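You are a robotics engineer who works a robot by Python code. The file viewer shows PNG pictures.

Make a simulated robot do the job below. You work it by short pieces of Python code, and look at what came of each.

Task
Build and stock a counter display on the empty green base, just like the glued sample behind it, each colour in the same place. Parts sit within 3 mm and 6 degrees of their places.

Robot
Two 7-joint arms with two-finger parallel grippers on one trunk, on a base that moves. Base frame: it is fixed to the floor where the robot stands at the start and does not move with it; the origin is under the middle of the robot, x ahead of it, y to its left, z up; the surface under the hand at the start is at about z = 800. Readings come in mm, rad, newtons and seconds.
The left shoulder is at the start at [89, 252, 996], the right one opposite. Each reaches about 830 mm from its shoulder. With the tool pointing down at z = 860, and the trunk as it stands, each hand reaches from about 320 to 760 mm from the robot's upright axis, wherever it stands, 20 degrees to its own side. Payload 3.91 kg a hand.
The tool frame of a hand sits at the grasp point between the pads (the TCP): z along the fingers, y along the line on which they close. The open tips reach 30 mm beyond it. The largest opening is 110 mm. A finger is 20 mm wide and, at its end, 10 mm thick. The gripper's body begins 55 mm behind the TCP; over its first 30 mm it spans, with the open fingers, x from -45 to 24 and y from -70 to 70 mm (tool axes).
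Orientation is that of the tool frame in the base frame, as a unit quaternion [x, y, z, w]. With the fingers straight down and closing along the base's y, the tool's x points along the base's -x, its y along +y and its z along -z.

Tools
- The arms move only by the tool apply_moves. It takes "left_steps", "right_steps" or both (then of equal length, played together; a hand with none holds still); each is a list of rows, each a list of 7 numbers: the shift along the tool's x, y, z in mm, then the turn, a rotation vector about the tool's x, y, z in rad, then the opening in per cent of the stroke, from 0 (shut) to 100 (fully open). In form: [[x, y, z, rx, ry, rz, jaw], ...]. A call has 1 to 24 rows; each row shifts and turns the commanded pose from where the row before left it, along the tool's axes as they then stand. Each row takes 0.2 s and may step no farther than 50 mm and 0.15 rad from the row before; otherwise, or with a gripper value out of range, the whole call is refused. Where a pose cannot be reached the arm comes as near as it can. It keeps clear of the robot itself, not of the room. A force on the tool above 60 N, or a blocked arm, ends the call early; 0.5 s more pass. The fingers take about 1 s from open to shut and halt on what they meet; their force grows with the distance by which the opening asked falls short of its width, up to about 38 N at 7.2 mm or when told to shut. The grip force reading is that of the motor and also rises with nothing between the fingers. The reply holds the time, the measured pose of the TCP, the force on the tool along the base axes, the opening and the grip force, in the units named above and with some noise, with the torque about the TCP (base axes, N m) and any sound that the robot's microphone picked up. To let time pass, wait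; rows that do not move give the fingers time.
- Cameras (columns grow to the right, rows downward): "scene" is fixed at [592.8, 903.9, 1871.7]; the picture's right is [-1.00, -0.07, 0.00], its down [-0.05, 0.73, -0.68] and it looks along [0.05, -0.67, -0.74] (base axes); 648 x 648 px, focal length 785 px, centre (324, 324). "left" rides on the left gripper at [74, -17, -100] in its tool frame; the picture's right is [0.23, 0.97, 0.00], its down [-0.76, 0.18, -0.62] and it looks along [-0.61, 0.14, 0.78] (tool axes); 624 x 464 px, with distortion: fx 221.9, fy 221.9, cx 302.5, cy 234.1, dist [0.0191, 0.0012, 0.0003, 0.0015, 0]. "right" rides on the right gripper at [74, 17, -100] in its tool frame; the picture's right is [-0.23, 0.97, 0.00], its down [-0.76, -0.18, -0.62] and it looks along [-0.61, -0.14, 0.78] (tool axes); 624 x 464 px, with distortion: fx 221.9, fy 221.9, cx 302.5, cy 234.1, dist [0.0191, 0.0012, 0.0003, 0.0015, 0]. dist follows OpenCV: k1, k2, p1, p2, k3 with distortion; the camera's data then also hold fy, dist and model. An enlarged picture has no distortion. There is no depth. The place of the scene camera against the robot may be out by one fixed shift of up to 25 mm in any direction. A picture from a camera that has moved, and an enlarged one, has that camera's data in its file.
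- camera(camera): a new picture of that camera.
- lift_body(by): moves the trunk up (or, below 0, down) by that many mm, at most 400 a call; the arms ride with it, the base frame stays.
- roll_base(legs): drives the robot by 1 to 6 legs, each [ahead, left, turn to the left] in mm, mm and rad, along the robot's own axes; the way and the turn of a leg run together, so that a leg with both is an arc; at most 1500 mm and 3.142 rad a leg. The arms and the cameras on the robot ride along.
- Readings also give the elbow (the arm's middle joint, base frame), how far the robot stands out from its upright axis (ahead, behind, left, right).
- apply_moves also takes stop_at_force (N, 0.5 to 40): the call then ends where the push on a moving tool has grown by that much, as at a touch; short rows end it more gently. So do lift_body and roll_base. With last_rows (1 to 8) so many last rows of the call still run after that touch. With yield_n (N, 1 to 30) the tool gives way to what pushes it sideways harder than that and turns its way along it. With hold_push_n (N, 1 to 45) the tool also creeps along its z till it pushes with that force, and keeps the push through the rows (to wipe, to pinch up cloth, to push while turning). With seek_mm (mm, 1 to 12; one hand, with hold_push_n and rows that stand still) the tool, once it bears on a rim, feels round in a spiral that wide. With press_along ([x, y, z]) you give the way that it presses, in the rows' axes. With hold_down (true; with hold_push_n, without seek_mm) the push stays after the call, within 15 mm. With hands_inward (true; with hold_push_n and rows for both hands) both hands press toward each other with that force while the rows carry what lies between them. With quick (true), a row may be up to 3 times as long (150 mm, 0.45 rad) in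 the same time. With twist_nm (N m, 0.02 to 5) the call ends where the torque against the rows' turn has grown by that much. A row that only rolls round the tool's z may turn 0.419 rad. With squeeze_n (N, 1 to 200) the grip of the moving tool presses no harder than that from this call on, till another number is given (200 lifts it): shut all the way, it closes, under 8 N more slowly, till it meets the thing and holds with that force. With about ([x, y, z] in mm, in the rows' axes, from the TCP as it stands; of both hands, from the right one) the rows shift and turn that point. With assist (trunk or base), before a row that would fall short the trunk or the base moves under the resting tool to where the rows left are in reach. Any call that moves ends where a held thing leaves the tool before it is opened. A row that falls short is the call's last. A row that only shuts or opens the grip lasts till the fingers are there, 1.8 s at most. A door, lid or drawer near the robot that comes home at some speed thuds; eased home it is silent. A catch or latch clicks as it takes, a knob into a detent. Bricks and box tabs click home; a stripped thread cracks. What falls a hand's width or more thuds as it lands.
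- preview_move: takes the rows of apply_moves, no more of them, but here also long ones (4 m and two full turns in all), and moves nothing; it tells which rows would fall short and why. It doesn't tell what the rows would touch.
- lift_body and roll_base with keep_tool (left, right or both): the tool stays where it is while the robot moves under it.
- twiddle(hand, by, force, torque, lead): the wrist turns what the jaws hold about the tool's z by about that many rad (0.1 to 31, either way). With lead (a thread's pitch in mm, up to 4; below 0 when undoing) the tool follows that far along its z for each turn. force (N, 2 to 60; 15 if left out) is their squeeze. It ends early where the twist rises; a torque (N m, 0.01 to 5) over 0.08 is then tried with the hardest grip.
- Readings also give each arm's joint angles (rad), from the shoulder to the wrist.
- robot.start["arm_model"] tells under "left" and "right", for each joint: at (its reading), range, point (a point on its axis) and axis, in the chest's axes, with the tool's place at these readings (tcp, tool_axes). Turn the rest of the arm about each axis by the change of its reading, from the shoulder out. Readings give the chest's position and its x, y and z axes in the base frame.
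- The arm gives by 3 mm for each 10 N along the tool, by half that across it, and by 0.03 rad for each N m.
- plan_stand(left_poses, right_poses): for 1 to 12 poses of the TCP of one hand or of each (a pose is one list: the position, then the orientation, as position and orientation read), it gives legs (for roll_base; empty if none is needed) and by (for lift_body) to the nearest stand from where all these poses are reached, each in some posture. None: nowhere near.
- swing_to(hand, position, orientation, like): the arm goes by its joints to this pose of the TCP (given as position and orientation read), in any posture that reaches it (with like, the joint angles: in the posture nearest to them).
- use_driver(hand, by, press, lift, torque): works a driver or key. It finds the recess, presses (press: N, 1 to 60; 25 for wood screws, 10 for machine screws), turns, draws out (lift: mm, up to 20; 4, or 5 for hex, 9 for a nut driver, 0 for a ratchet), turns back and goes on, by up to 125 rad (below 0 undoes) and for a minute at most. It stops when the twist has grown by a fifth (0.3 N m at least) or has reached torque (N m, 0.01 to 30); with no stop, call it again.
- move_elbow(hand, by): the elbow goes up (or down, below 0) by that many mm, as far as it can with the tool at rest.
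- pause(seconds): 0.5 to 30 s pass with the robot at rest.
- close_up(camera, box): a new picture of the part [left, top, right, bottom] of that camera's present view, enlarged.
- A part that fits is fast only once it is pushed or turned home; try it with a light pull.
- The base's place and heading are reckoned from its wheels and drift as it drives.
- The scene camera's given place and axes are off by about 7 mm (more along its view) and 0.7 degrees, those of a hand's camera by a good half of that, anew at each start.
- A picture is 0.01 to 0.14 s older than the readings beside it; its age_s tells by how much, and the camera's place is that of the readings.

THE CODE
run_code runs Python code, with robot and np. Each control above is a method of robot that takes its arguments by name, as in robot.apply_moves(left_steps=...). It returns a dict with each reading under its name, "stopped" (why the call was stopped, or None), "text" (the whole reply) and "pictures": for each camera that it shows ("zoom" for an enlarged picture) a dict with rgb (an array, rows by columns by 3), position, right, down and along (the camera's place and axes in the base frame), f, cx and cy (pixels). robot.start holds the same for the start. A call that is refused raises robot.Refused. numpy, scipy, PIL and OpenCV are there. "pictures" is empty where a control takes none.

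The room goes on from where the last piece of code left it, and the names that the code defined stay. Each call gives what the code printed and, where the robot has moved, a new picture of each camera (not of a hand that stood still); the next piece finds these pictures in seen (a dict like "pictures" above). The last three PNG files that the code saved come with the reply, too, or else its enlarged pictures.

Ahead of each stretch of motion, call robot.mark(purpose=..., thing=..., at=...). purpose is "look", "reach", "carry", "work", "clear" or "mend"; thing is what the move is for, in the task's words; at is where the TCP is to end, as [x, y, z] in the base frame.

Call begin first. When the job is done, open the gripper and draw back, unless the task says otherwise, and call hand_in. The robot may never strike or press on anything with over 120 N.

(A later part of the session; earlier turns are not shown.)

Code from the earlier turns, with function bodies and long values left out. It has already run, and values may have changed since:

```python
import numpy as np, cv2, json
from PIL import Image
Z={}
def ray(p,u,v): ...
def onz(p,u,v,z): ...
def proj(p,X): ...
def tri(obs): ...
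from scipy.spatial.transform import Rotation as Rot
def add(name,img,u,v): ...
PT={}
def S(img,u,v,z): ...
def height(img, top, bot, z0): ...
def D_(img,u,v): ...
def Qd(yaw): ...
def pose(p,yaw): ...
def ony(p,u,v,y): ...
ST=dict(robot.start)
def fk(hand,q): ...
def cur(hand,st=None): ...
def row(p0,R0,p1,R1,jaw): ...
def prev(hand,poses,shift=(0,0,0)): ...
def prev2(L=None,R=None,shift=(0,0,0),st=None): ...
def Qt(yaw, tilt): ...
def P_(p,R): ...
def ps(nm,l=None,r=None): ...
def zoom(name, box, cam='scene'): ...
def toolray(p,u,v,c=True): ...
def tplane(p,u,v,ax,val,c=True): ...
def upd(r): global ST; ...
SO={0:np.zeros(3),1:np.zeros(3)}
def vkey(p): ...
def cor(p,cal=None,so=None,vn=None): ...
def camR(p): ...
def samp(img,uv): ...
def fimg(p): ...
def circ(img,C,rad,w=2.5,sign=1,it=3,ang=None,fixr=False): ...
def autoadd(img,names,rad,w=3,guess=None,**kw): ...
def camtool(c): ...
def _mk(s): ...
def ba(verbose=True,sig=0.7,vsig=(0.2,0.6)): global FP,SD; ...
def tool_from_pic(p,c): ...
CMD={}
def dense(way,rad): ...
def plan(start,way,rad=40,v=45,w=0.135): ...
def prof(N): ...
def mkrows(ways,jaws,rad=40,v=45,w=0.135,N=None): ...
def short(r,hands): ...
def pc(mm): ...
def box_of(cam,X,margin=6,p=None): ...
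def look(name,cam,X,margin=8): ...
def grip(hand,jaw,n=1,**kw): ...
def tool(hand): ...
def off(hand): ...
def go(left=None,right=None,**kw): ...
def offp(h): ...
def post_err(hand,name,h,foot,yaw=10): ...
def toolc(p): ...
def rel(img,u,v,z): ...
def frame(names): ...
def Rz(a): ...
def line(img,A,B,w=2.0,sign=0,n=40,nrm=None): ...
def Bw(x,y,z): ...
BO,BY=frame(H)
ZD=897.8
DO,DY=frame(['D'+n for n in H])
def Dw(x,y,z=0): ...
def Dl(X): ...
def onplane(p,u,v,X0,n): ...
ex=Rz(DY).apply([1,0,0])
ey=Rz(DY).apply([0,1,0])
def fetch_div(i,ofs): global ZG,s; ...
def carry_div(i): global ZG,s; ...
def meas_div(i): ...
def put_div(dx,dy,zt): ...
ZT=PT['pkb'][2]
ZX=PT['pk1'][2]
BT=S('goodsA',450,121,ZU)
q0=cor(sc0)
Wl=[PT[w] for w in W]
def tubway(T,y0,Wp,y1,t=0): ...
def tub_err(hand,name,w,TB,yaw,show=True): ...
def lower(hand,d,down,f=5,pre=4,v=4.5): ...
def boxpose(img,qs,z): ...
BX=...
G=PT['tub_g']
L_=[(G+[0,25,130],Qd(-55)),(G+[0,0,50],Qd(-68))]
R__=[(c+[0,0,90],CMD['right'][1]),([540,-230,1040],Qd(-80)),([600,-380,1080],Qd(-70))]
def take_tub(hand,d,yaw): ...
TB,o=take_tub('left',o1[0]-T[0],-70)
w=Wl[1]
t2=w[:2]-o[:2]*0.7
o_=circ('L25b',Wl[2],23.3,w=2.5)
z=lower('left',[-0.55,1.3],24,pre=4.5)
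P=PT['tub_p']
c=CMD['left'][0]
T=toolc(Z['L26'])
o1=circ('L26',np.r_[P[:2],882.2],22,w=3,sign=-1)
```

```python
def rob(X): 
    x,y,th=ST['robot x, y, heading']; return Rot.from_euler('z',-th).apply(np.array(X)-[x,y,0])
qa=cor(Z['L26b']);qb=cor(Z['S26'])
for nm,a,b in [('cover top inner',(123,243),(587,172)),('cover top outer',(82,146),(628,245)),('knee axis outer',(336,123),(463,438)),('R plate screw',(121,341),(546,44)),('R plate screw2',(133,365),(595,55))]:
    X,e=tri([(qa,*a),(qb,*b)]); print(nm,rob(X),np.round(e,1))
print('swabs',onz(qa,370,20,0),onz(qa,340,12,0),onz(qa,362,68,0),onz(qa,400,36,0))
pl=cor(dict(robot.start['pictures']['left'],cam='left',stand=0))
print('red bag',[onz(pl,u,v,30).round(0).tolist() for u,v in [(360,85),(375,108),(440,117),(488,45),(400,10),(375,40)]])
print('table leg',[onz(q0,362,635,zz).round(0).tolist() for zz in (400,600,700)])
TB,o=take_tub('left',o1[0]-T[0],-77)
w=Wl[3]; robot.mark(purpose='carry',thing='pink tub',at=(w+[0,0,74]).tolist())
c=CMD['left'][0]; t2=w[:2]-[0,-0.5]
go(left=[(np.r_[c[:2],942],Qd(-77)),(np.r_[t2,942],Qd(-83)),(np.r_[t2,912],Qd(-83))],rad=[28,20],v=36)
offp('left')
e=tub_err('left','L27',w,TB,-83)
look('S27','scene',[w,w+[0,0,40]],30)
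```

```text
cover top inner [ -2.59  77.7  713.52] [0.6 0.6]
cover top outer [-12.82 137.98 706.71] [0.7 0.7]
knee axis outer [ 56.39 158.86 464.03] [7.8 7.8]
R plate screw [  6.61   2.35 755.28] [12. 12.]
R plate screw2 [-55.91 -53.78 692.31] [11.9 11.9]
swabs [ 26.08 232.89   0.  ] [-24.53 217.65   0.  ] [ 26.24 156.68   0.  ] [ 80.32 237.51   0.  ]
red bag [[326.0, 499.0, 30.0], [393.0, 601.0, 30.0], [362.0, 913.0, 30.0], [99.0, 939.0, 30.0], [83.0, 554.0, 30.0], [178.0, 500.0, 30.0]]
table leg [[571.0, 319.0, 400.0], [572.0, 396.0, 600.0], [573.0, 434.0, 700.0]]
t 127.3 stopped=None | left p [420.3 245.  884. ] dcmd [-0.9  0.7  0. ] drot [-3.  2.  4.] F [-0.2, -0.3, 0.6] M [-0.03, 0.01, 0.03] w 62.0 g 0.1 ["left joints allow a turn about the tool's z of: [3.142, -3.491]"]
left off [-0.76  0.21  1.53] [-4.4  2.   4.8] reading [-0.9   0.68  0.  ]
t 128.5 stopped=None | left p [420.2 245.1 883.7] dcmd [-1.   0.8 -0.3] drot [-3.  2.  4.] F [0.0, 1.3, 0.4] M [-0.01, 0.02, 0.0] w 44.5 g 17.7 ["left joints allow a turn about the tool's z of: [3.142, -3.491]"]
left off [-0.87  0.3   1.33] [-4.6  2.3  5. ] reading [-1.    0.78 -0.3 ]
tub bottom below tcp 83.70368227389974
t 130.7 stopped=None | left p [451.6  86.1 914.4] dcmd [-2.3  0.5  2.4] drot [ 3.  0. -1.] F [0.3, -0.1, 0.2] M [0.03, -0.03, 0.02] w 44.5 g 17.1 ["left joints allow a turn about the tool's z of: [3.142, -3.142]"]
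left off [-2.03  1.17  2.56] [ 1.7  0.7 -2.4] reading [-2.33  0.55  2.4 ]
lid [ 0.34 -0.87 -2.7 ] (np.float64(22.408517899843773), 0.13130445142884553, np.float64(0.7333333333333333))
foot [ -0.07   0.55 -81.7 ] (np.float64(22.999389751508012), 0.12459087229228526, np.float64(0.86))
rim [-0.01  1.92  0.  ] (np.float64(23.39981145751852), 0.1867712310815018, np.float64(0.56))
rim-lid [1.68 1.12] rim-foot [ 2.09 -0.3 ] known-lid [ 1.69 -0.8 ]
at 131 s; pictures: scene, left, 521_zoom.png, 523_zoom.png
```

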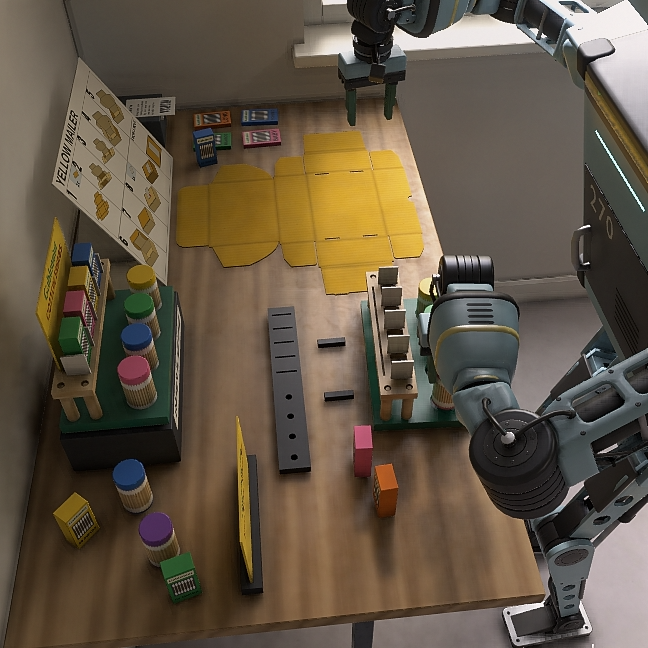

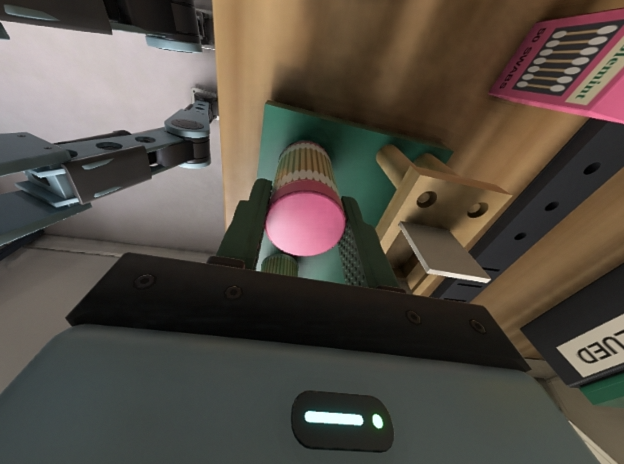

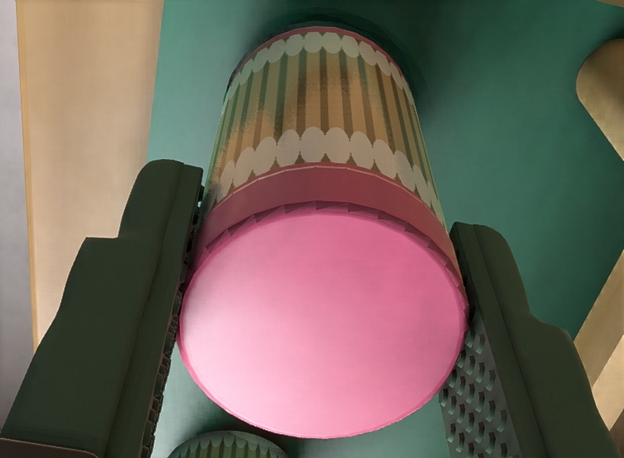

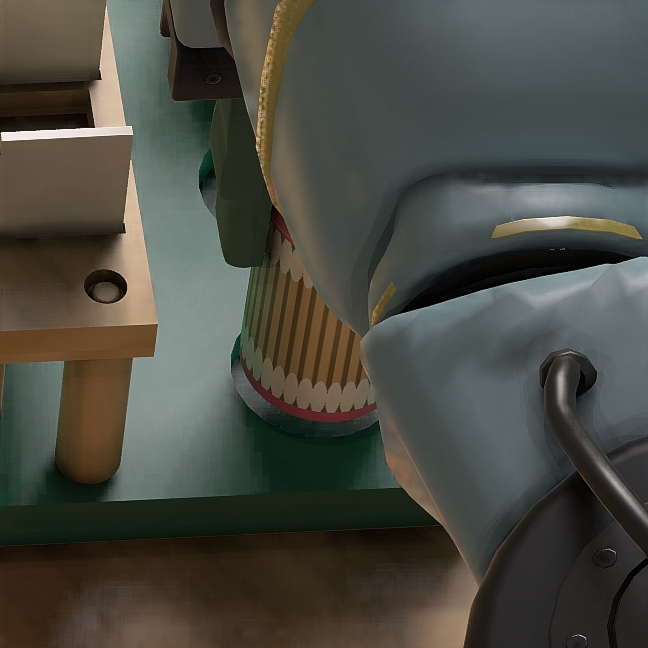

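```python
zt=(tool('left')[0][2]+cur('left')[0][2])/2
o_=circ('S27',np.r_[w[:2]+[-2,0],zt-TB],22.5,w=2.5,sign=0,ang=np.linspace(15,120,60),fixr=True); print('foot scene',o_[0]-w,o_[1:])
z=lower('left',[2.0,-0.3],25,pre=5); print('tub bottom vs base top',z-TB-BO[2])
assert z-TB-BO[2]<-9
POCK={k:Dw(-7,y) for k,y in zip(['blue','yellow','pink','green'],(-79.5,-26.5,26.5,79.5))}
bb=BX['blue'][0]
ps('blue long',None,[(bb+[0,0,5],Qd(-65)),(bb+[0,0,60],Qd(-65))])
ps('blue short',None,[(bb+[0,0,5],Qd(-155)),(bb+[0,0,60],Qd(-155))])
yb=BX['yellow'][0]
ps('far left',[(yb+[0,0,2],Qd(-121)),(BT,Qd(-80)),(BX['green'][0],Qd(26)),(BX['pink'][0],Qd(-84)),(POCK['yellow']+[0,0,90],Qd(-83)),(POCK['green']+[0,0,90],Qd(-83)),(Wl[2]+[0,0,90],Qd(-83)),(Dw(20,0,140),Qd(-83))])
```

```text
foot scene [-1.28 -0.85  8.99] (np.float64(22.499962749185567), 0.1246292118159315, np.float64(0.7166666666666667))
t 132.7 stopped=stopped in row 7 (left hand): the force on the tool changed by as much as was asked; the commanded pose now lies on the row's line, as far along as the tool got | left p [455.1  84.9 894.3] dcmd [-0.8 -0.4  7.3] drot [ 0.  0. -1.] F [-0.6, -0.3, 0.9] M [0.02, 0.04, -0.01] w 44.5 g 17.3 ["left joints allow a turn about the tool's z of: [3.142, -3.316]", "stopped in row 7 (left hand): the force on the tool changed by as much as was asked; the commanded pose now lies on the row's line, as far along as the tool got"]
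left off [0.04 1.39 0.02] [ 3.1 -1.1  0.3] reading [-0.83 -0.35 -0.29]
tub bottom vs base top -11.059777039574442
blue long legs: [[150.0, -300.0, 0.0]] by: -100.0
blue short legs: [[150.0, -300.0, 0.0]] by: -100.0
far left legs: None by: None
at 133 s; pictures: scene, left
```

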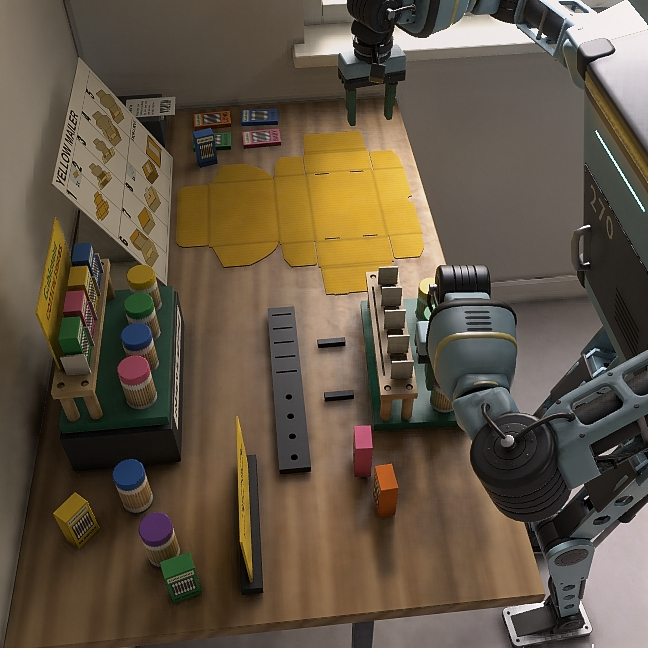

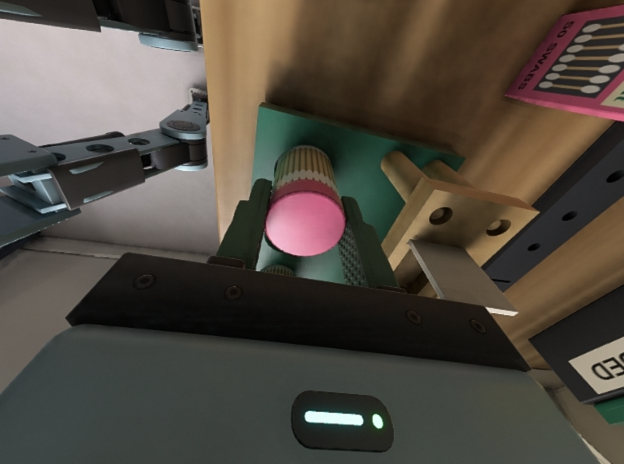

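```python
robot.mark(purpose='clear',thing='pink tub',at=[430,330,1140])
grip('left',pc(60))
c=CMD['left'][0]
go(left=[(c+[0,0,85],CMD['left'][1]),([440,320,1140],Qd(-55))],rad=45,v=46)
def leg_to(x,y,th):
    x0,y0,t0=ST['robot x, y, heading']; d=Rot.from_euler('z',-t0).apply([x-x0,y-y0,0])[:2]; t=th-t0
    M=np.array([[np.sin(t),-(1-np.cos(t))],[1-np.cos(t),np.sin(t)]])/t
    return [float(v) for v in np.linalg.solve(M,d)]+[float(t)]
def resync(before):
    for h in CMD:
        p,R=tool(h); p=(p+cur(h)[0])/2; yaw=(R*Qd(0).inv()).as_rotvec()[2]
        CMD[h]=(p,Rot.from_euler('z',yaw)*Qd(0)); print(h,p,np.degrees(yaw),(R*CMD[h][1].inv()).as_rotvec()*1e3)
look('S28','scene',[Wl[0],Wl[3]+[0,0,80],Wl[0]+[0,0,80],Wl[3]],40)
robot.mark(purpose='reach',thing='blue box',at=(bb+[0,0,8]).tolist())
r=upd(robot.lift_body(by=-90)); print(r['stopped'],r['chest position'],r['chest axes'],r['left_position'],r['right_position'])
lg=leg_to(235,-190,np.radians(30)); print(lg)
r=upd(robot.roll_base(legs=[lg])); print(r['text'])
STAND=2; SO[2]=np.zeros(3); resync(None)
```

```text
t 133.2 stopped=None | left p [455.1  84.9 894.3] dcmd [-0.8 -0.4 -0.3] drot [ 0.  0. -1.] F [0.4, -0.3, 0.5] M [-0.03, -0.01, 0.0] w 60.0 g 0.1 ["left joints allow a turn about the tool's z of: [3.142, -3.316]"]
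t 135.7 stopped=None | left p [ 438.8  320.5 1143.6] dcmd [-1.2  0.5  3.6] drot [ 1.  2. -2.] F [0.6, -0.7, 0.3] M [-0.03, 0.01, -0.03] w 60.0 g 0.2 ["left joints allow a turn about the tool's z of: [2.967, -2.967]"]
None [195.7, 12.8, 1145.0] [[0.8776, 0.1658, -0.4498], [-0.1857, 0.9826, 0.0], [0.442, 0.0835, 0.8931]] [439.1, 319.2, 1051.5] [600.3, -382.7, 993.0]
[11.582893760040228, -208.189650291154, 0.3405987755982988]
time: 139.9
left_position: [402.7, 208.3, 1048.1]
left_orientation: [0.31, 0.951, -0.002, -0.002]
left_wrist_force: [0.1, 0.1, -0.9]
left_moment: [0.01, 0.01, 0.0]
left_grip_width: 60.0
left_grasp_force: 0.0
left_joint angles: [1.759, 1.002, -0.855, 2.367, 1.826, -2.011, 0.22]
left_elbow: [200.4, 391.4, 1102.6]
right_position: [786.0, -401.7, 992.5]
right_orientation: [0.428, 0.904, 0.001, 0.002]
right_wrist_force: [-0.7, -0.1, -0.5]
right_moment: [0.02, -0.01, -0.01]
right_grip_width: 59.8
right_grasp_force: 0.0
right_joint angles: [1.133, 1.59, -0.532, 2.089, -1.494, 1.676, -1.223]
right_elbow: [599.5, -647.5, 1144.7]
trunk travel left (down, up): [-401.0, 114.0]
robot x, y, heading: [233.7, -188.2, 0.523]
stands out: [430.0, 291.0, 595.0, 650.0]
chest position: [272.5, -164.6, 1146.4]
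chest axes: [[0.7748, 0.4442, -0.4499], [-0.4976, 0.8674, -0.0006], [0.3899, 0.2243, 0.8931]]
left [ 402.52  208.58 1048.86] -35.976008367480304 [-4.56  3.08 -0.  ]
right [ 785.41 -401.41  992.3 ] -50.79498815061604 [-1.47 -5.75 -0.  ]
at 140 s; pictures: scene, right, left, 539_zoom.png
```

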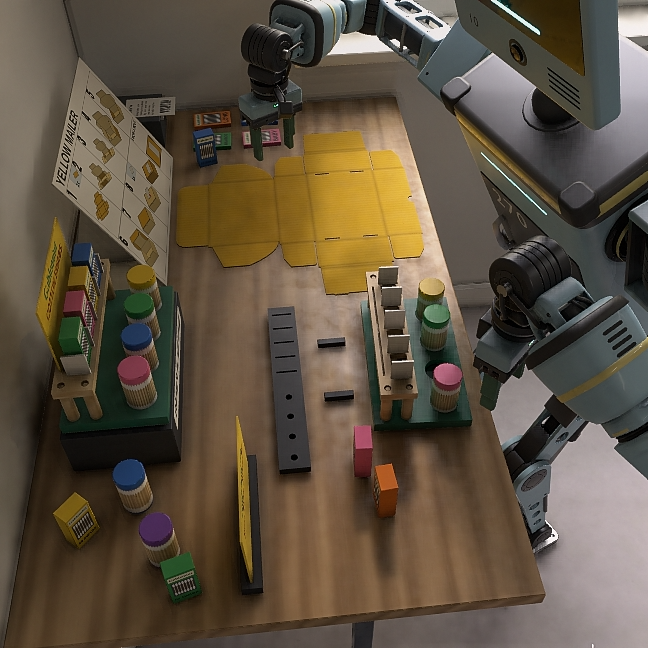

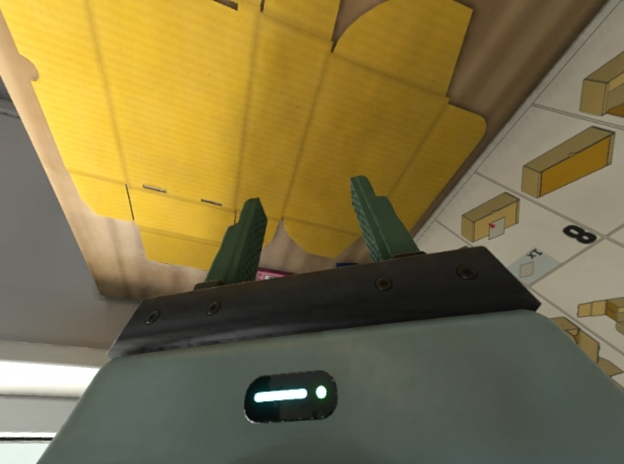

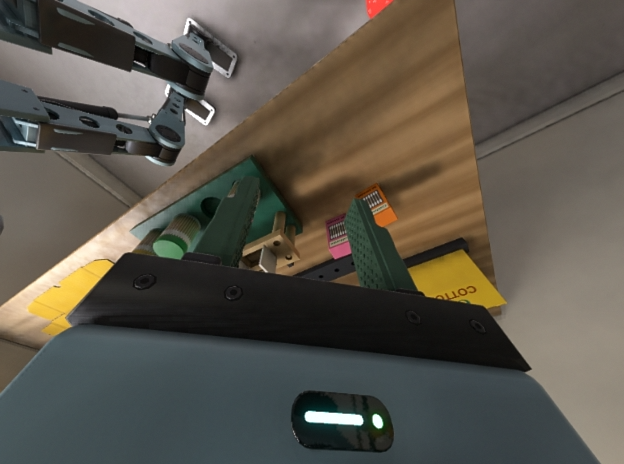

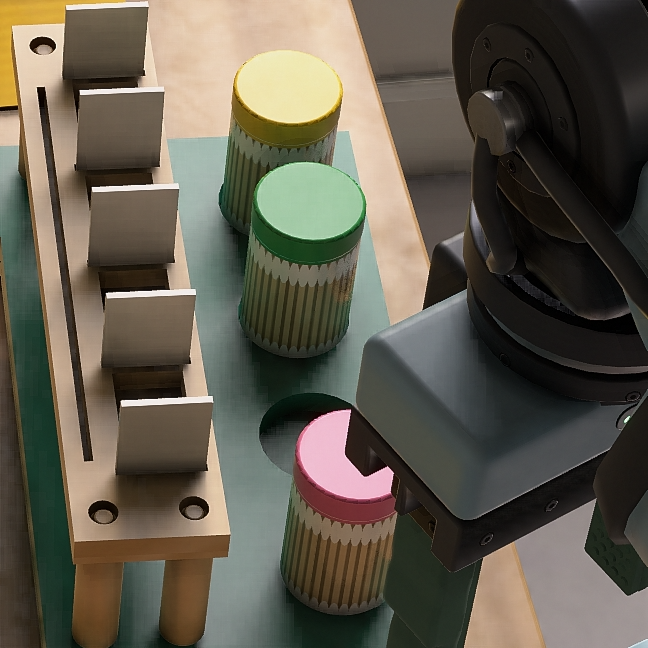

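```python
zoom('L29',[225,145,355,290],'left')
print(proj(cor(Z['L29']),[PT['b_fl'],PT['b_bl'],PT['Dh_fl'],PT['Dh_bl'],PT['pk1'],PT['pk2']]))
yb_=BX['blue'][1]-90
print(prev2(None,[(bb+[0,0,55],Qd(yb_)),(bb+[0,0,8],Qd(yb_)),(bb+[0,0,120],Qd(yb_)),([640,-180,1040],Qd(0)),(POCK['blue']+[0,0,140],Qd(7)),(POCK['blue']+[0,0,75],Qd(7))]))
```

```text
[[187.01  37.97]
 [356.54 272.06]
 [273.48 306.76]
 [311.64 351.75]
 [459.39 355.21]
 [439.74 324.03]]
every row is in reach
at 140 s; pictures: scene, 545_zoom.png
```

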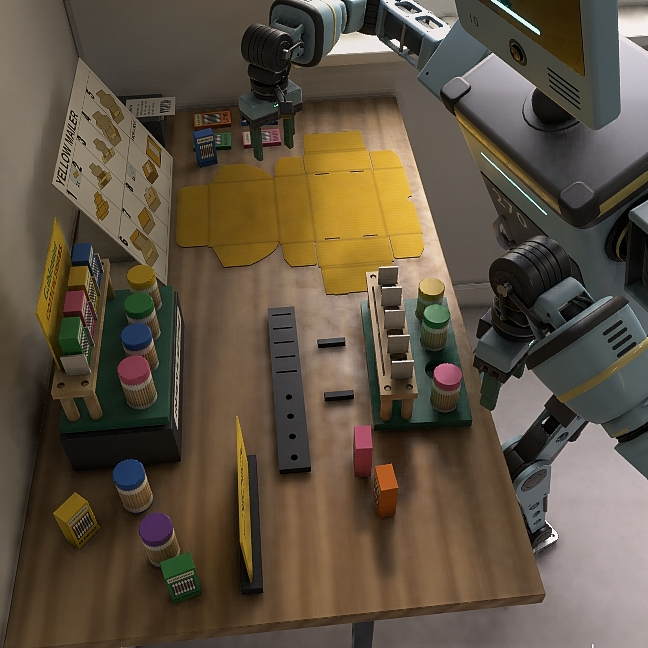

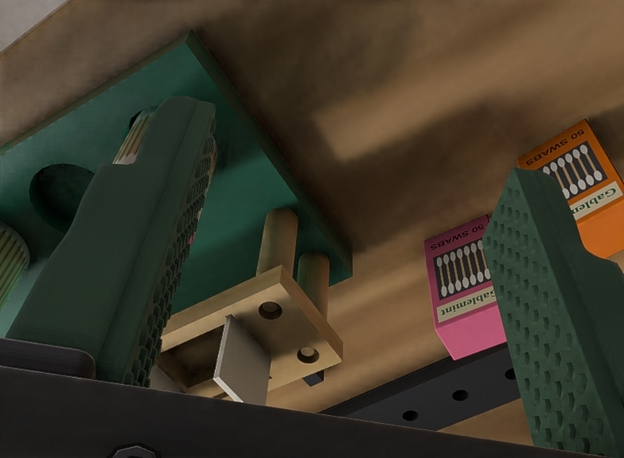

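```python
q=cor(Z['L29']); print([ (onz(q,*uv,PT[n][2])-PT[n])[:2] for n,uv in [('Dh_fl',(269,310)),('Dh_bl',(308,355)),('pk1',(454,360))]])
go(right=[(bb+[-15,14,100],Qd(yb_)),(bb+[0,0,55],Qd(yb_))],rad=45,v=42)
offp('right')
look('R30','right',[bb,bb-[0,0,78]],30)
def boxcorn(C,ang,z=None): return [np.r_[(Rz(ang).apply([a*20.6,b*12.5,0])+C)[:2],C[2] if z is None else z] for a,b in ((1,1),(1,-1),(-1,-1),(-1,1))]
print(proj(cor(Z['R30']),boxcorn(*BX['blue'])))
```

```text
[array([ 0.98, -2.86]), array([ 1.34, -2.62]), array([ 2.32, -3.75])]
t 142.2 stopped=None | right p [ 970.5 -576.2  935.1] dcmd [0.5 0.1 0.8] drot [ 6. -6.  5.] F [-0.2, -0.1, 0.0] M [-0.03, 0.0, -0.01] w 59.8 g 0.1 ["right joints allow a turn about the tool's z of: [5.061, -1.047]"]
right off [0.63 0.4  1.66] [ 2.7 -3.3  3.6] reading [0.48 0.05 0.8 ]
[[431.05 204.77]
 [453.43 348.82]
 [214.6  396.91]
 [171.25 261.87]]
at 142 s; pictures: scene, right, 552_zoom.png
```

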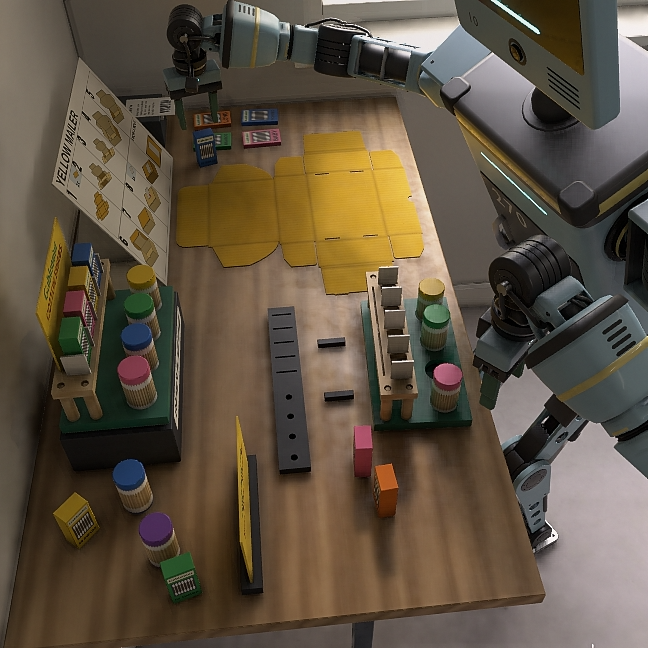

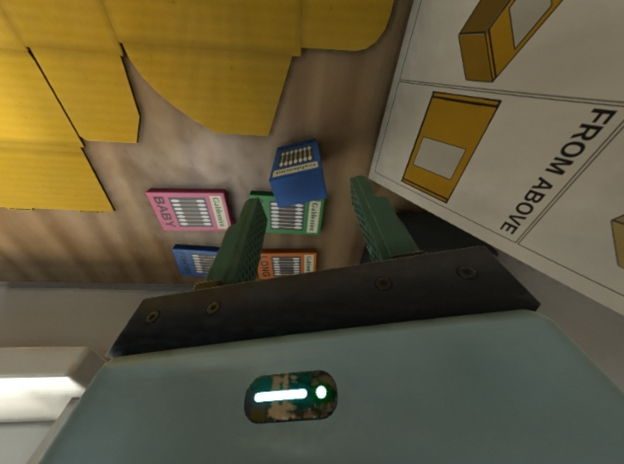

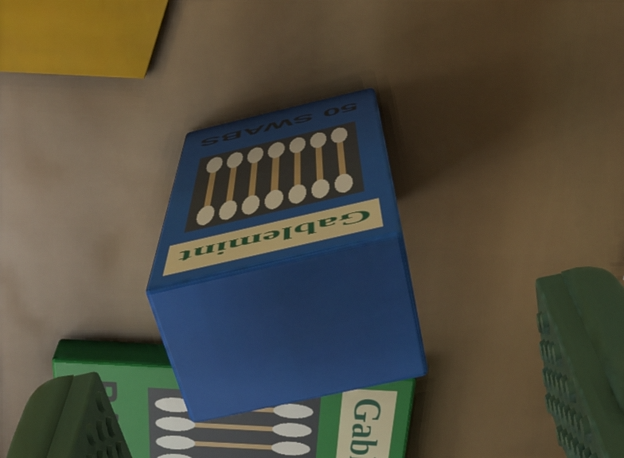

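```python
def boxfit(img,uvs,z):
    q=cor(Z[img]); P=np.array([onz(q,*uv,z) for uv in uvs]); e=P[0]-P[3]+P[1]-P[2]
    print('sides',[round(float(np.linalg.norm(P[i]-P[(i+1)%4])),2) for i in range(4)])
    return P.mean(0),np.degrees(np.arctan2(e[1],e[0]))
Cb,ab=boxfit('R30',[(402,236),(427,376),(191,421),(146,291)],ZX); T=toolc(Z['R30']); print(Cb,ab,Cb-T[0],Cb-bb)
# stand offset from the deck (left camera) and this box
src=np.array([PT['Dh_fl'][:2]+[1.15,-2.75],Cb[:2]]); dst=np.array([PT['Dh_fl'][:2],bb[:2]])
def fit2d(src,dst):
    a=src-src.mean(0);b=dst-dst.mean(0); th=np.arctan2((a[:,0]*b[:,1]-a[:,1]*b[:,0]).sum(),(a*b).sum()); Rm=np.array([[np.cos(th),-np.sin(th)],[np.sin(th),np.cos(th)]]); t=dst.mean(0)-Rm@src.mean(0)
    print('resid',(src@Rm.T+t-dst).round(1).tolist()); return np.r_[t,th]
so=fit2d(src,dst); print(so*[1,1,1e3])
d=Cb-T[0]; c=CMD['right'][0]; tg=np.r_[c[:2]+d[:2],ZX+7]; Rg=Rot.from_rotvec([-0.003,0.003,-0.003])*Qd(ab-90)
go(right=[(tg+[0,0,34],Rg),(tg,Rg)],rad=8,v=22)
o=offp('right'); grip('right',0,squeeze_n=15); o=(o+offp('right'))/2
assert 37<ST['right_grip_width']<43
BB=CMD['right'][0][2]+o[2]-ZT; print('box bottom below tcp',BB)
zoom('R31',[240,130,370,250],'right')
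SO[2]=so
def odo(X):
    s=SO[STAND]; return np.r_[Rot.from_euler('z',-s[2]).apply([X[0]-s[0],X[1]-s[1],0])[:2],X[2]]
def oyaw(a): return a-np.degrees(SO[STAND][2])
pk=odo(POCK['blue']); print(pk,POCK['blue'])
```

```text
sides [25.21, 41.45, 24.92, 41.47]
[ 966.93 -581.98  879.3 ] 24.74064763965144 [ -3.72  -6.12 -56.66] [-3.09 -5.73  0.  ]
resid [[-0.1, 0.1], [0.1, -0.1]]
[-0.47 -0.4   6.24]
t 143.5 stopped=None | right p [ 966.8 -582.8  887.4] dcmd [ 0.5 -0.4  1.1] drot [ 7. -8.  3.] F [1.1, -0.1, -0.8] M [-0.01, -0.04, 0.01] w 59.8 g 0.0 ["right joints allow a turn about the tool's z of: [5.236, -1.047]"]
right off [ 2.01 -0.21  2.29] [ 5.6 -8.   3.8] reading [ 0.5  -0.43  1.1 ]
t 144.8 stopped=None | right p [ 966.8 -582.7  887.5] dcmd [ 0.5 -0.3  1.2] drot [ -1. -10.   3.] F [-0.3, -0.6, 0.1] M [-0.01, 0.01, 0.03] w 40.8 g 12.2 ["right joints allow a turn about the tool's z of: [5.236, -1.047]"]
right off [ 0.06 -0.42  2.43] [-0.6 -7.2  4.1] reading [ 0.5  -0.33  1.2 ]
box bottom below tcp 87.1161883564506
[551.37 -85.74 897.8 ] [551.43 -82.69 897.8 ]
at 145 s; pictures: scene, right, 559_zoom.png
```

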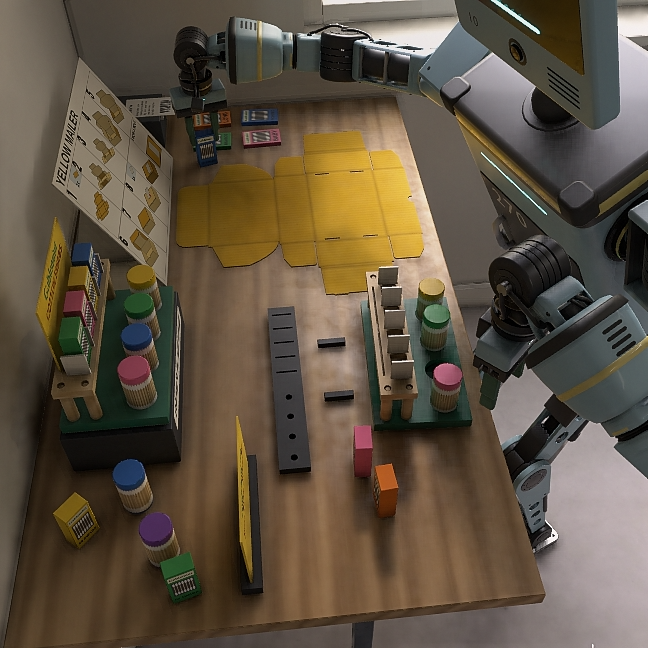

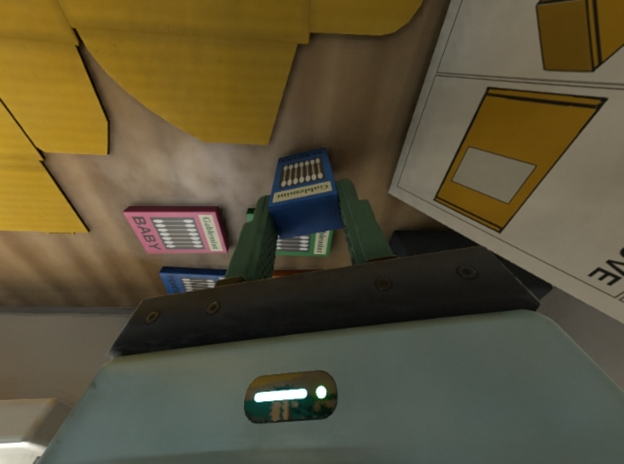

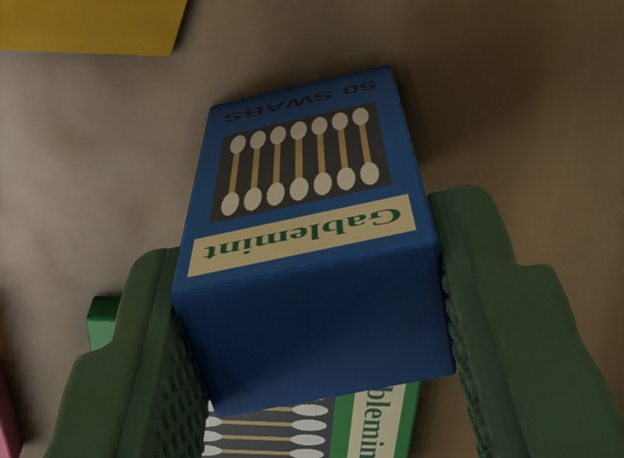

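```python
robot.mark(purpose='carry',thing='blue box',at=(pk+[0,0,77]).tolist())
c=CMD['right'][0]; Rp=Qd(oyaw(DY))
go(right=[(c+[-10,5,110],Rg),([680,-190,1060],Qd(-5)),(np.r_[pk[:2],1058],Rp),(np.r_[pk[:2],1030],Rp)],rad=[70,60,20],v=46)
offp('right')
zoom('R32',[235,105,375,250],'right')
look('S32','scene',[POCK['blue'],POCK['blue']+[0,0,90]],25)
def ovl(img,pts,name='o.png'):
    im=Z[img]['rgb'].copy()
    for uv in proj(cor(Z[img]),pts): cv2.drawMarker(im,(int(round(uv[0])),int(round(uv[1]))),(255,0,0),cv2.MARKER_CROSS,9,1)
    Image.fromarray(im).save(name)
print(proj(cor(Z['R32']),[Dw(-20.6,-79.5-21.5),Dw(-20.6,-79.5+21.5)]))
```

```text
t 149.1 stopped=None | right p [ 550.2  -87.8 1031.1] dcmd [-1.2 -2.1  1.1] drot [ 6. -4.  1.] F [0.0, 0.6, 0.1] M [0.03, 0.0, -0.03] w 40.7 g 12.2 ["right joints allow a turn about the tool's z of: [4.014, -2.094]"]
right off [-0.29 -0.71  1.79] [ 4.  -4.3 -1.8] reading [-1.17 -2.06  1.1 ]
[[236.4  114.31]
 [368.14  82.07]]
at 149 s; pictures: scene, right, 564_zoom.png, 566_zoom.png
```

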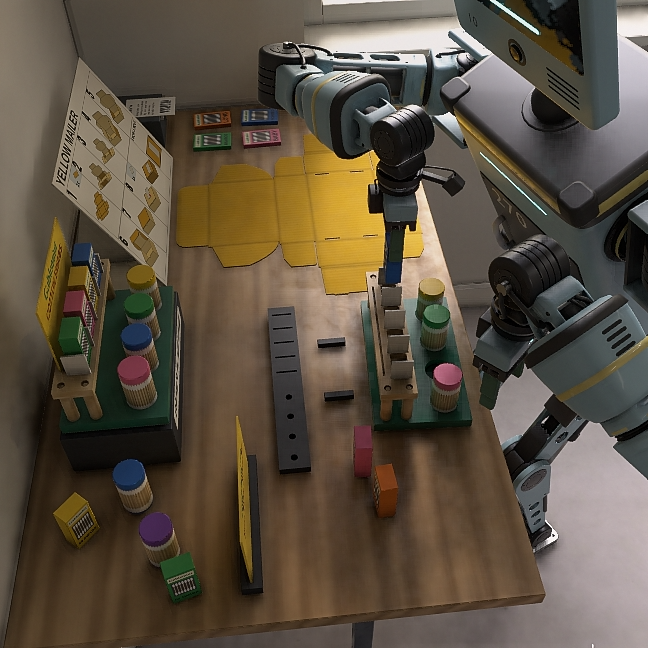

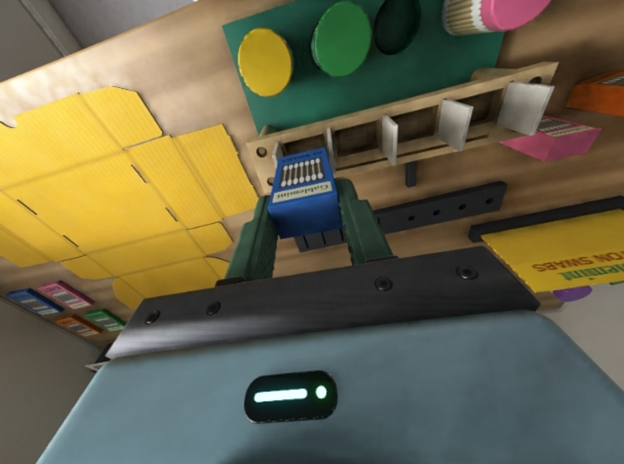

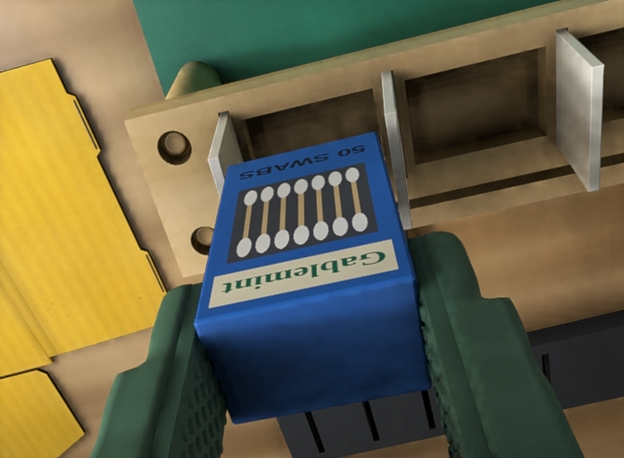

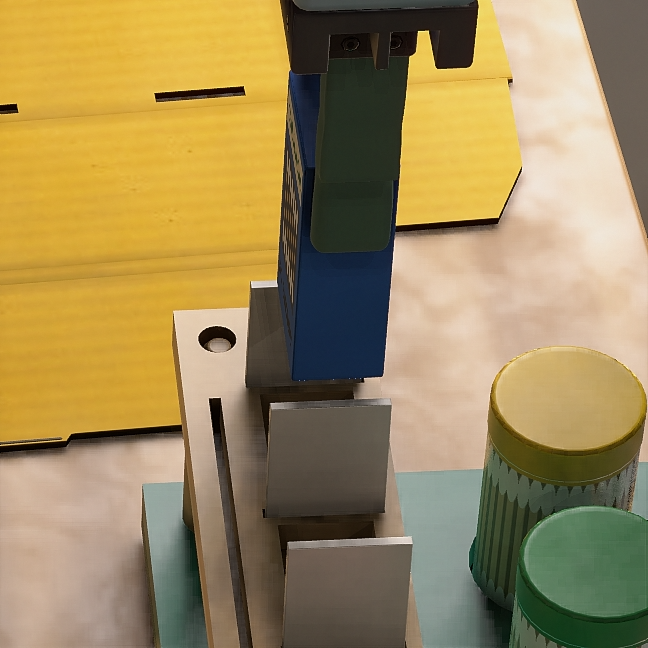

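```python
q=cor(Z['R32']); T=toolc(Z['R32']); zb=T[0][2]-BB
print('tool',Dl(T[0]))
print('pocket front',[Dl(onz(q,*uv,ZD)) for uv in [(245,120),(374,88)]])
o_=circ('R32',onz(q,174,146,ZD),5.6,w=2); print('hole',Dl(o_[0]),o_[1:])
print('box foot front',[Dl(onz(q,*uv,zb+0.7)) for uv in [(228,167),(376,132)]])
print('box top',[Dl(onz(q,*uv,zb+78.3-0.3)) for uv in [(194,324),(416,277),(430,387),(233,424)]])
q=cor(Z['S32']); print('scene foot',[Dl(onz(q,*uv,zb+0.5)) for uv in [(294,380),(384,376)]])
o_=circ('S32',PT['Dh_br'],5.6,w=2); print('scene hole',Dl(o_[0]),o_[1:])
```

```text
tool [ -7.37 -80.17 133.99]
pocket front [array([-18.27, -98.79,   0.  ]), array([-18.45, -56.49,   0.  ])]
hole [ -15.04 -124.1     0.  ] (np.float64(5.5844787257665685), 0.05066865663469543, np.float64(1.0))
box foot front [array([ -20.65, -100.01,   47.57]), array([-20.72, -59.66,  47.57])]
box top [array([ -19.74, -100.67,  124.87]), array([-20.05, -59.38, 124.87]), array([  4.95, -59.78, 124.87]), array([   5.18, -100.59,  124.87])]
scene foot [array([  3.15, -57.57,  47.37]), array([-22.03, -57.62,  47.37])]
scene hole [  17.23 -123.98    0.  ] (np.float64(5.610261052547339), 0.06996000470779229, np.float64(0.9777777777777777))
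at 149 s; pictures: none, as the robot has not moved
```

```python
c=CMD['right'][0]; d=2.65*ex+2.3*ey
go(right=[(c+d+[0,0,-3],Rp),(c+d+[0,0,-40],Rp)],rad=1.5,v=12)
offp('right')
zoom('R33',[250,125,354,202],'right')
look('S33','scene',[POCK['blue'],POCK['blue']+[0,0,90]],25)
```

```text
t 150.5 stopped=None | right p [552.3 -86.2 990.3] dcmd [-1.4 -3.1  0.3] drot [ 4. -4.  3.] F [0.2, -0.3, 0.5] M [0.0, -0.02, 0.0] w 40.7 g 12.8 ["right joints allow a turn about the tool's z of: [4.189, -2.094]"]
right off [-0.83 -1.77  0.01] [ 4.5 -3.3 -0.5] reading [-1.42 -3.07  0.3 ]
at 150 s; pictures: scene, right, 571_zoom.png, 573_zoom.png
```

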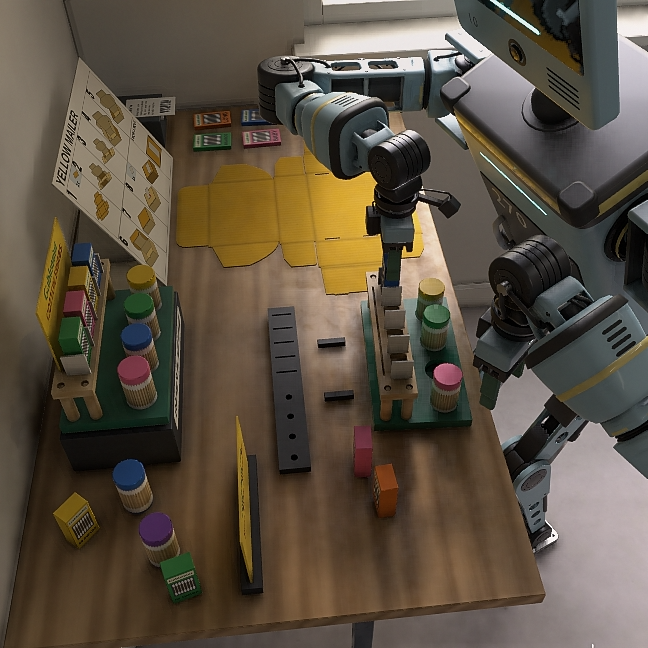

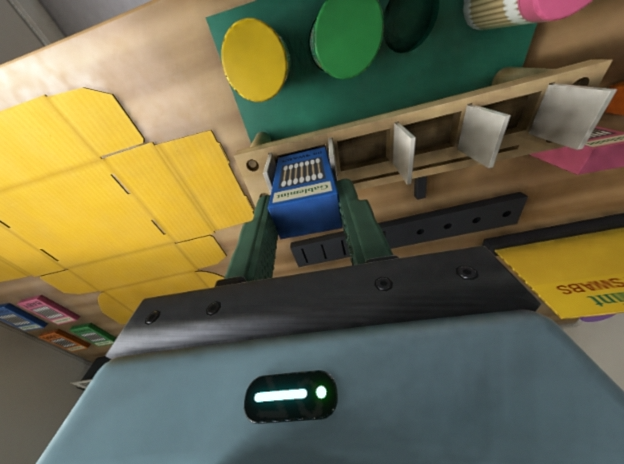

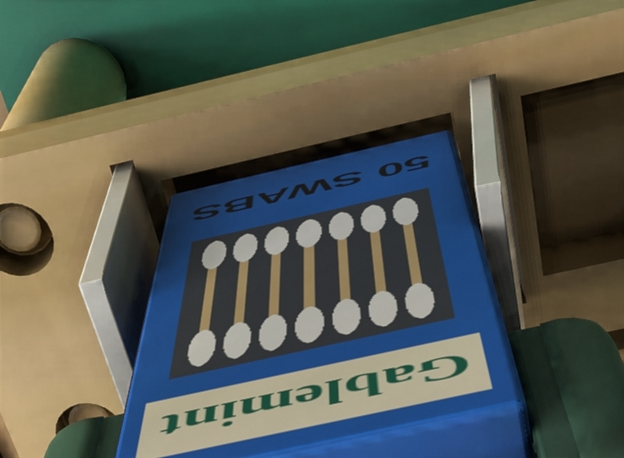

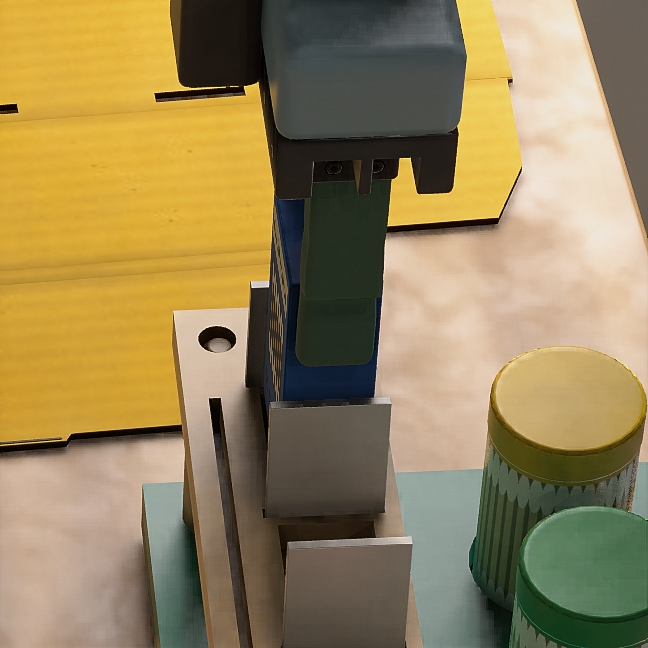

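```python
q=cor(Z['R33']); T=toolc(Z['R33']); zb=T[0][2]-BB
print('tool',Dl(T[0]))
print('pocket front',[Dl(onz(q,*uv,ZD)) for uv in [(159,181),(451,114)]])
for dz in (0.7,-1): print('box foot front',[Dl(onz(q,*uv,zb+dz)) for uv in [(171,196),(449,130)]])
q=cor(Z['S33']); print('scene side',[Dl(onplane(q,*uv,Dw(0,-58),ey)) for uv in [(283,398),(375,396)]])
```

```text
tool [ -5.39 -78.85  92.21]
pocket front [array([ -19.43, -100.81,    0.  ]), array([-19.19, -57.61,   0.  ])]
box foot front [array([-18.83, -98.7 ,   5.8 ]), array([-18.97, -58.44,   5.8 ])]
box foot front [array([-18.27, -99.01,   4.1 ]), array([-18.41, -58.38,   4.1 ])]
scene side [array([  5.87, -58.  ,  40.05]), array([-20.02, -58.  ,  39.28])]
at 150 s; pictures: none, as the robot has not moved
```

```python
z=lower('right',0.35*ex-0.55*ey,20,pre=2.5,f=4); print('box bottom vs deck top',z-BB-ZD)
zoom('R34',[250,125,354,202],'right')
```

```text
t 151.8 stopped=stopped in row 4 (right hand): the force on the tool changed by as much as was asked; the commanded pose now lies on the row's line, as far along as the tool got | right p [553.2 -84.8 986.4] dcmd [-0.9 -1.2 16.4] drot [ 6. -4.  3.] F [0.4, -1.1, -0.6] M [0.02, -0.06, 0.02] w 40.7 g 12.5 ["right joints allow a turn about the tool's z of: [3.84, -2.094]", "stopped in row 4 (right hand): the force on the tool changed by as much as was asked; the commanded pose now lies on the row's line, as far along as the tool got"]
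right off [-0.72 -0.73  0.23] [ 4.9 -3.5 -0.5] reading [-0.93 -1.17 -0.19]
box bottom vs deck top 1.6967585586467067
at 152 s; pictures: scene, right, 580_zoom.png
```

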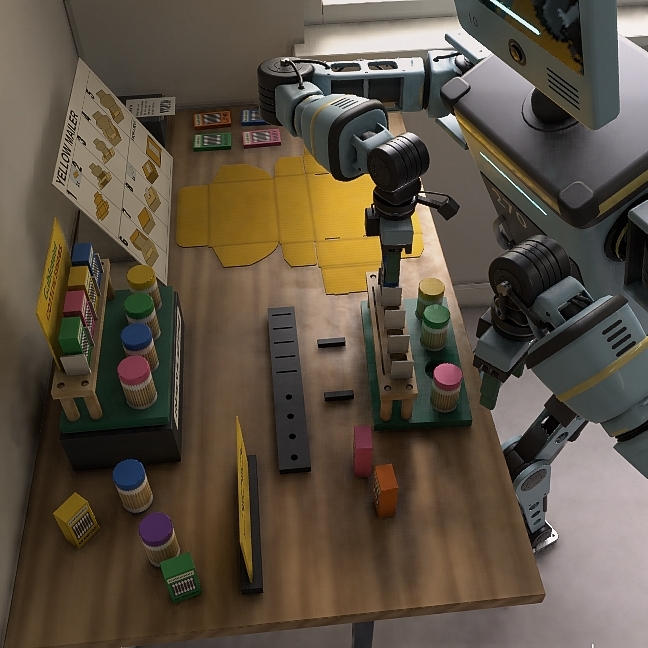

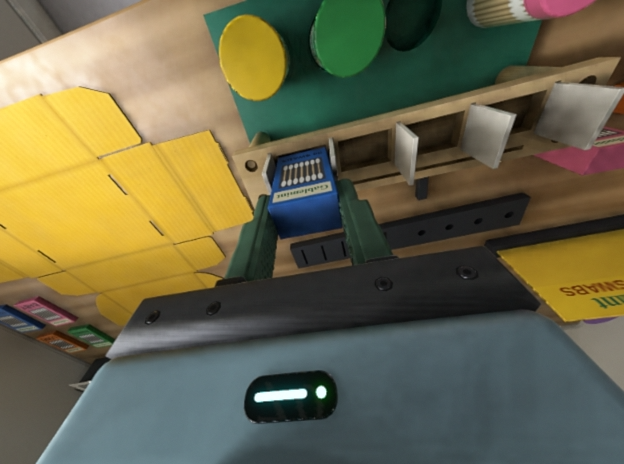

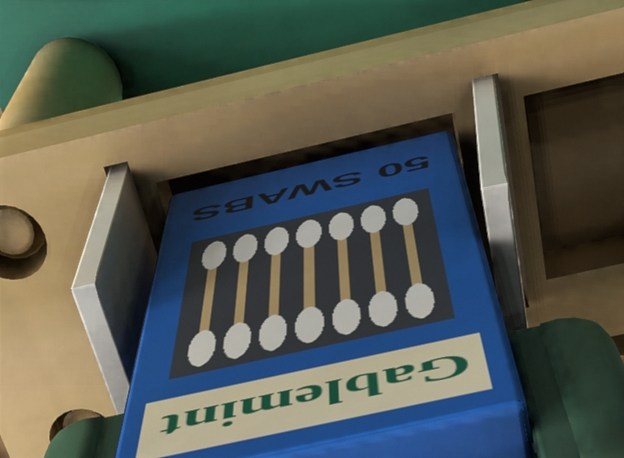

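```python
q=cor(Z['R34']); T=toolc(Z['R34']); print('tool',Dl(T[0]))
print('pocket front',[Dl(onz(q,*uv,ZD)) for uv in [(157,183),(452,114)]])
for dz in (0,0.8,2): print('box foot front',[Dl(onz(q,*uv,ZD+dz)) for uv in [(171,196),(449,130)]])
look('S34','scene',[POCK['blue'],POCK['blue']+[0,0,40]],25)
q=cor(Z['S34']); print(proj(q,[Dw(6.6,-101),Dw(6.6,-80),Dw(-20.6,-101)]))
im=Z['S34']['rgb']; Image.fromarray(cv2.resize(np.clip(im[230:460,220:450].astype(float)*1.8,0,255).astype(np.uint8),None,fx=3,fy=3,interpolation=cv2.INTER_CUBIC)).save('a.png')
Image.fromarray(np.clip(Z['R34']['rgb'].astype(float)*2,0,255).astype(np.uint8)).save('b.png')
```

```text
tool [ -4.81 -78.37  89.03]
pocket front [array([ -19.64, -100.08,    0.  ]), array([-19.57, -57.08,   0.  ])]
box foot front [array([-17.37, -98.66,   0.  ]), array([-17.51, -57.84,   0.  ])]
box foot front [array([-17.64, -98.52,   0.8 ]), array([-17.77, -57.87,   0.8 ])]
box foot front [array([-18.03, -98.3 ,   2.  ]), array([-18.17, -57.91,   2.  ])]
[[265.52 324.83]
 [272.45 375.82]
 [358.24 320.84]]
at 152 s; pictures: a.png, b.png
```

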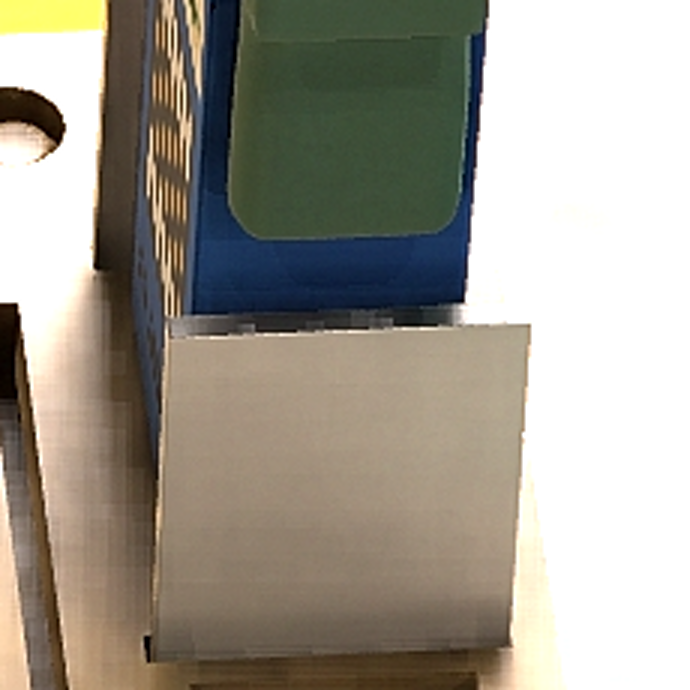

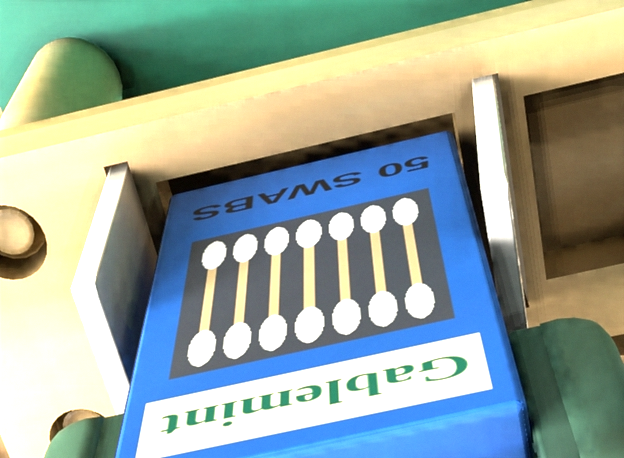

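```python
robot.mark(purpose='carry',thing='blue box',at=(pk+[0,0,79]).tolist())
c=CMD['right'][0].copy(); d=-1.2*ex-0.4*ey
r=go(right=[(c+d+[0,0,0.3],Rp),(c+d+[0,0,-14],Rp)],rad=0.2,v=2.5,stop_at_force=4)
offp('right'); z=(tool('right')[0][2]+cur('right')[0][2])/2; print('tcp above deck',z-ZD)
zoom('R35',[250,125,354,202],'right')
```

```text
t 153.8 stopped=stopped in row 8 (right hand): the force on the tool changed by as much as was asked; the commanded pose now lies on the row's line, as far along as the tool got | right p [553.7 -85.8 976.8] dcmd [ 0.7 -1.6  4.2] drot [ 4. -4.  3.] F [0.5, 0.8, 0.7] M [0.0, -0.03, -0.01] w 40.7 g 12.1 ["right joints allow a turn about the tool's z of: [3.84, -2.094]", "stopped in row 8 (right hand): the force on the tool changed by as much as was asked; the commanded pose now lies on the row's line, as far along as the tool got"]
right off [-0.75 -1.2  -0.48] [ 4.9 -4.9 -2. ] reading [ 0.71 -1.63  0.59]
tcp above deck 78.4648822749441
at 154 s; pictures: scene, right, 589_zoom.png
```

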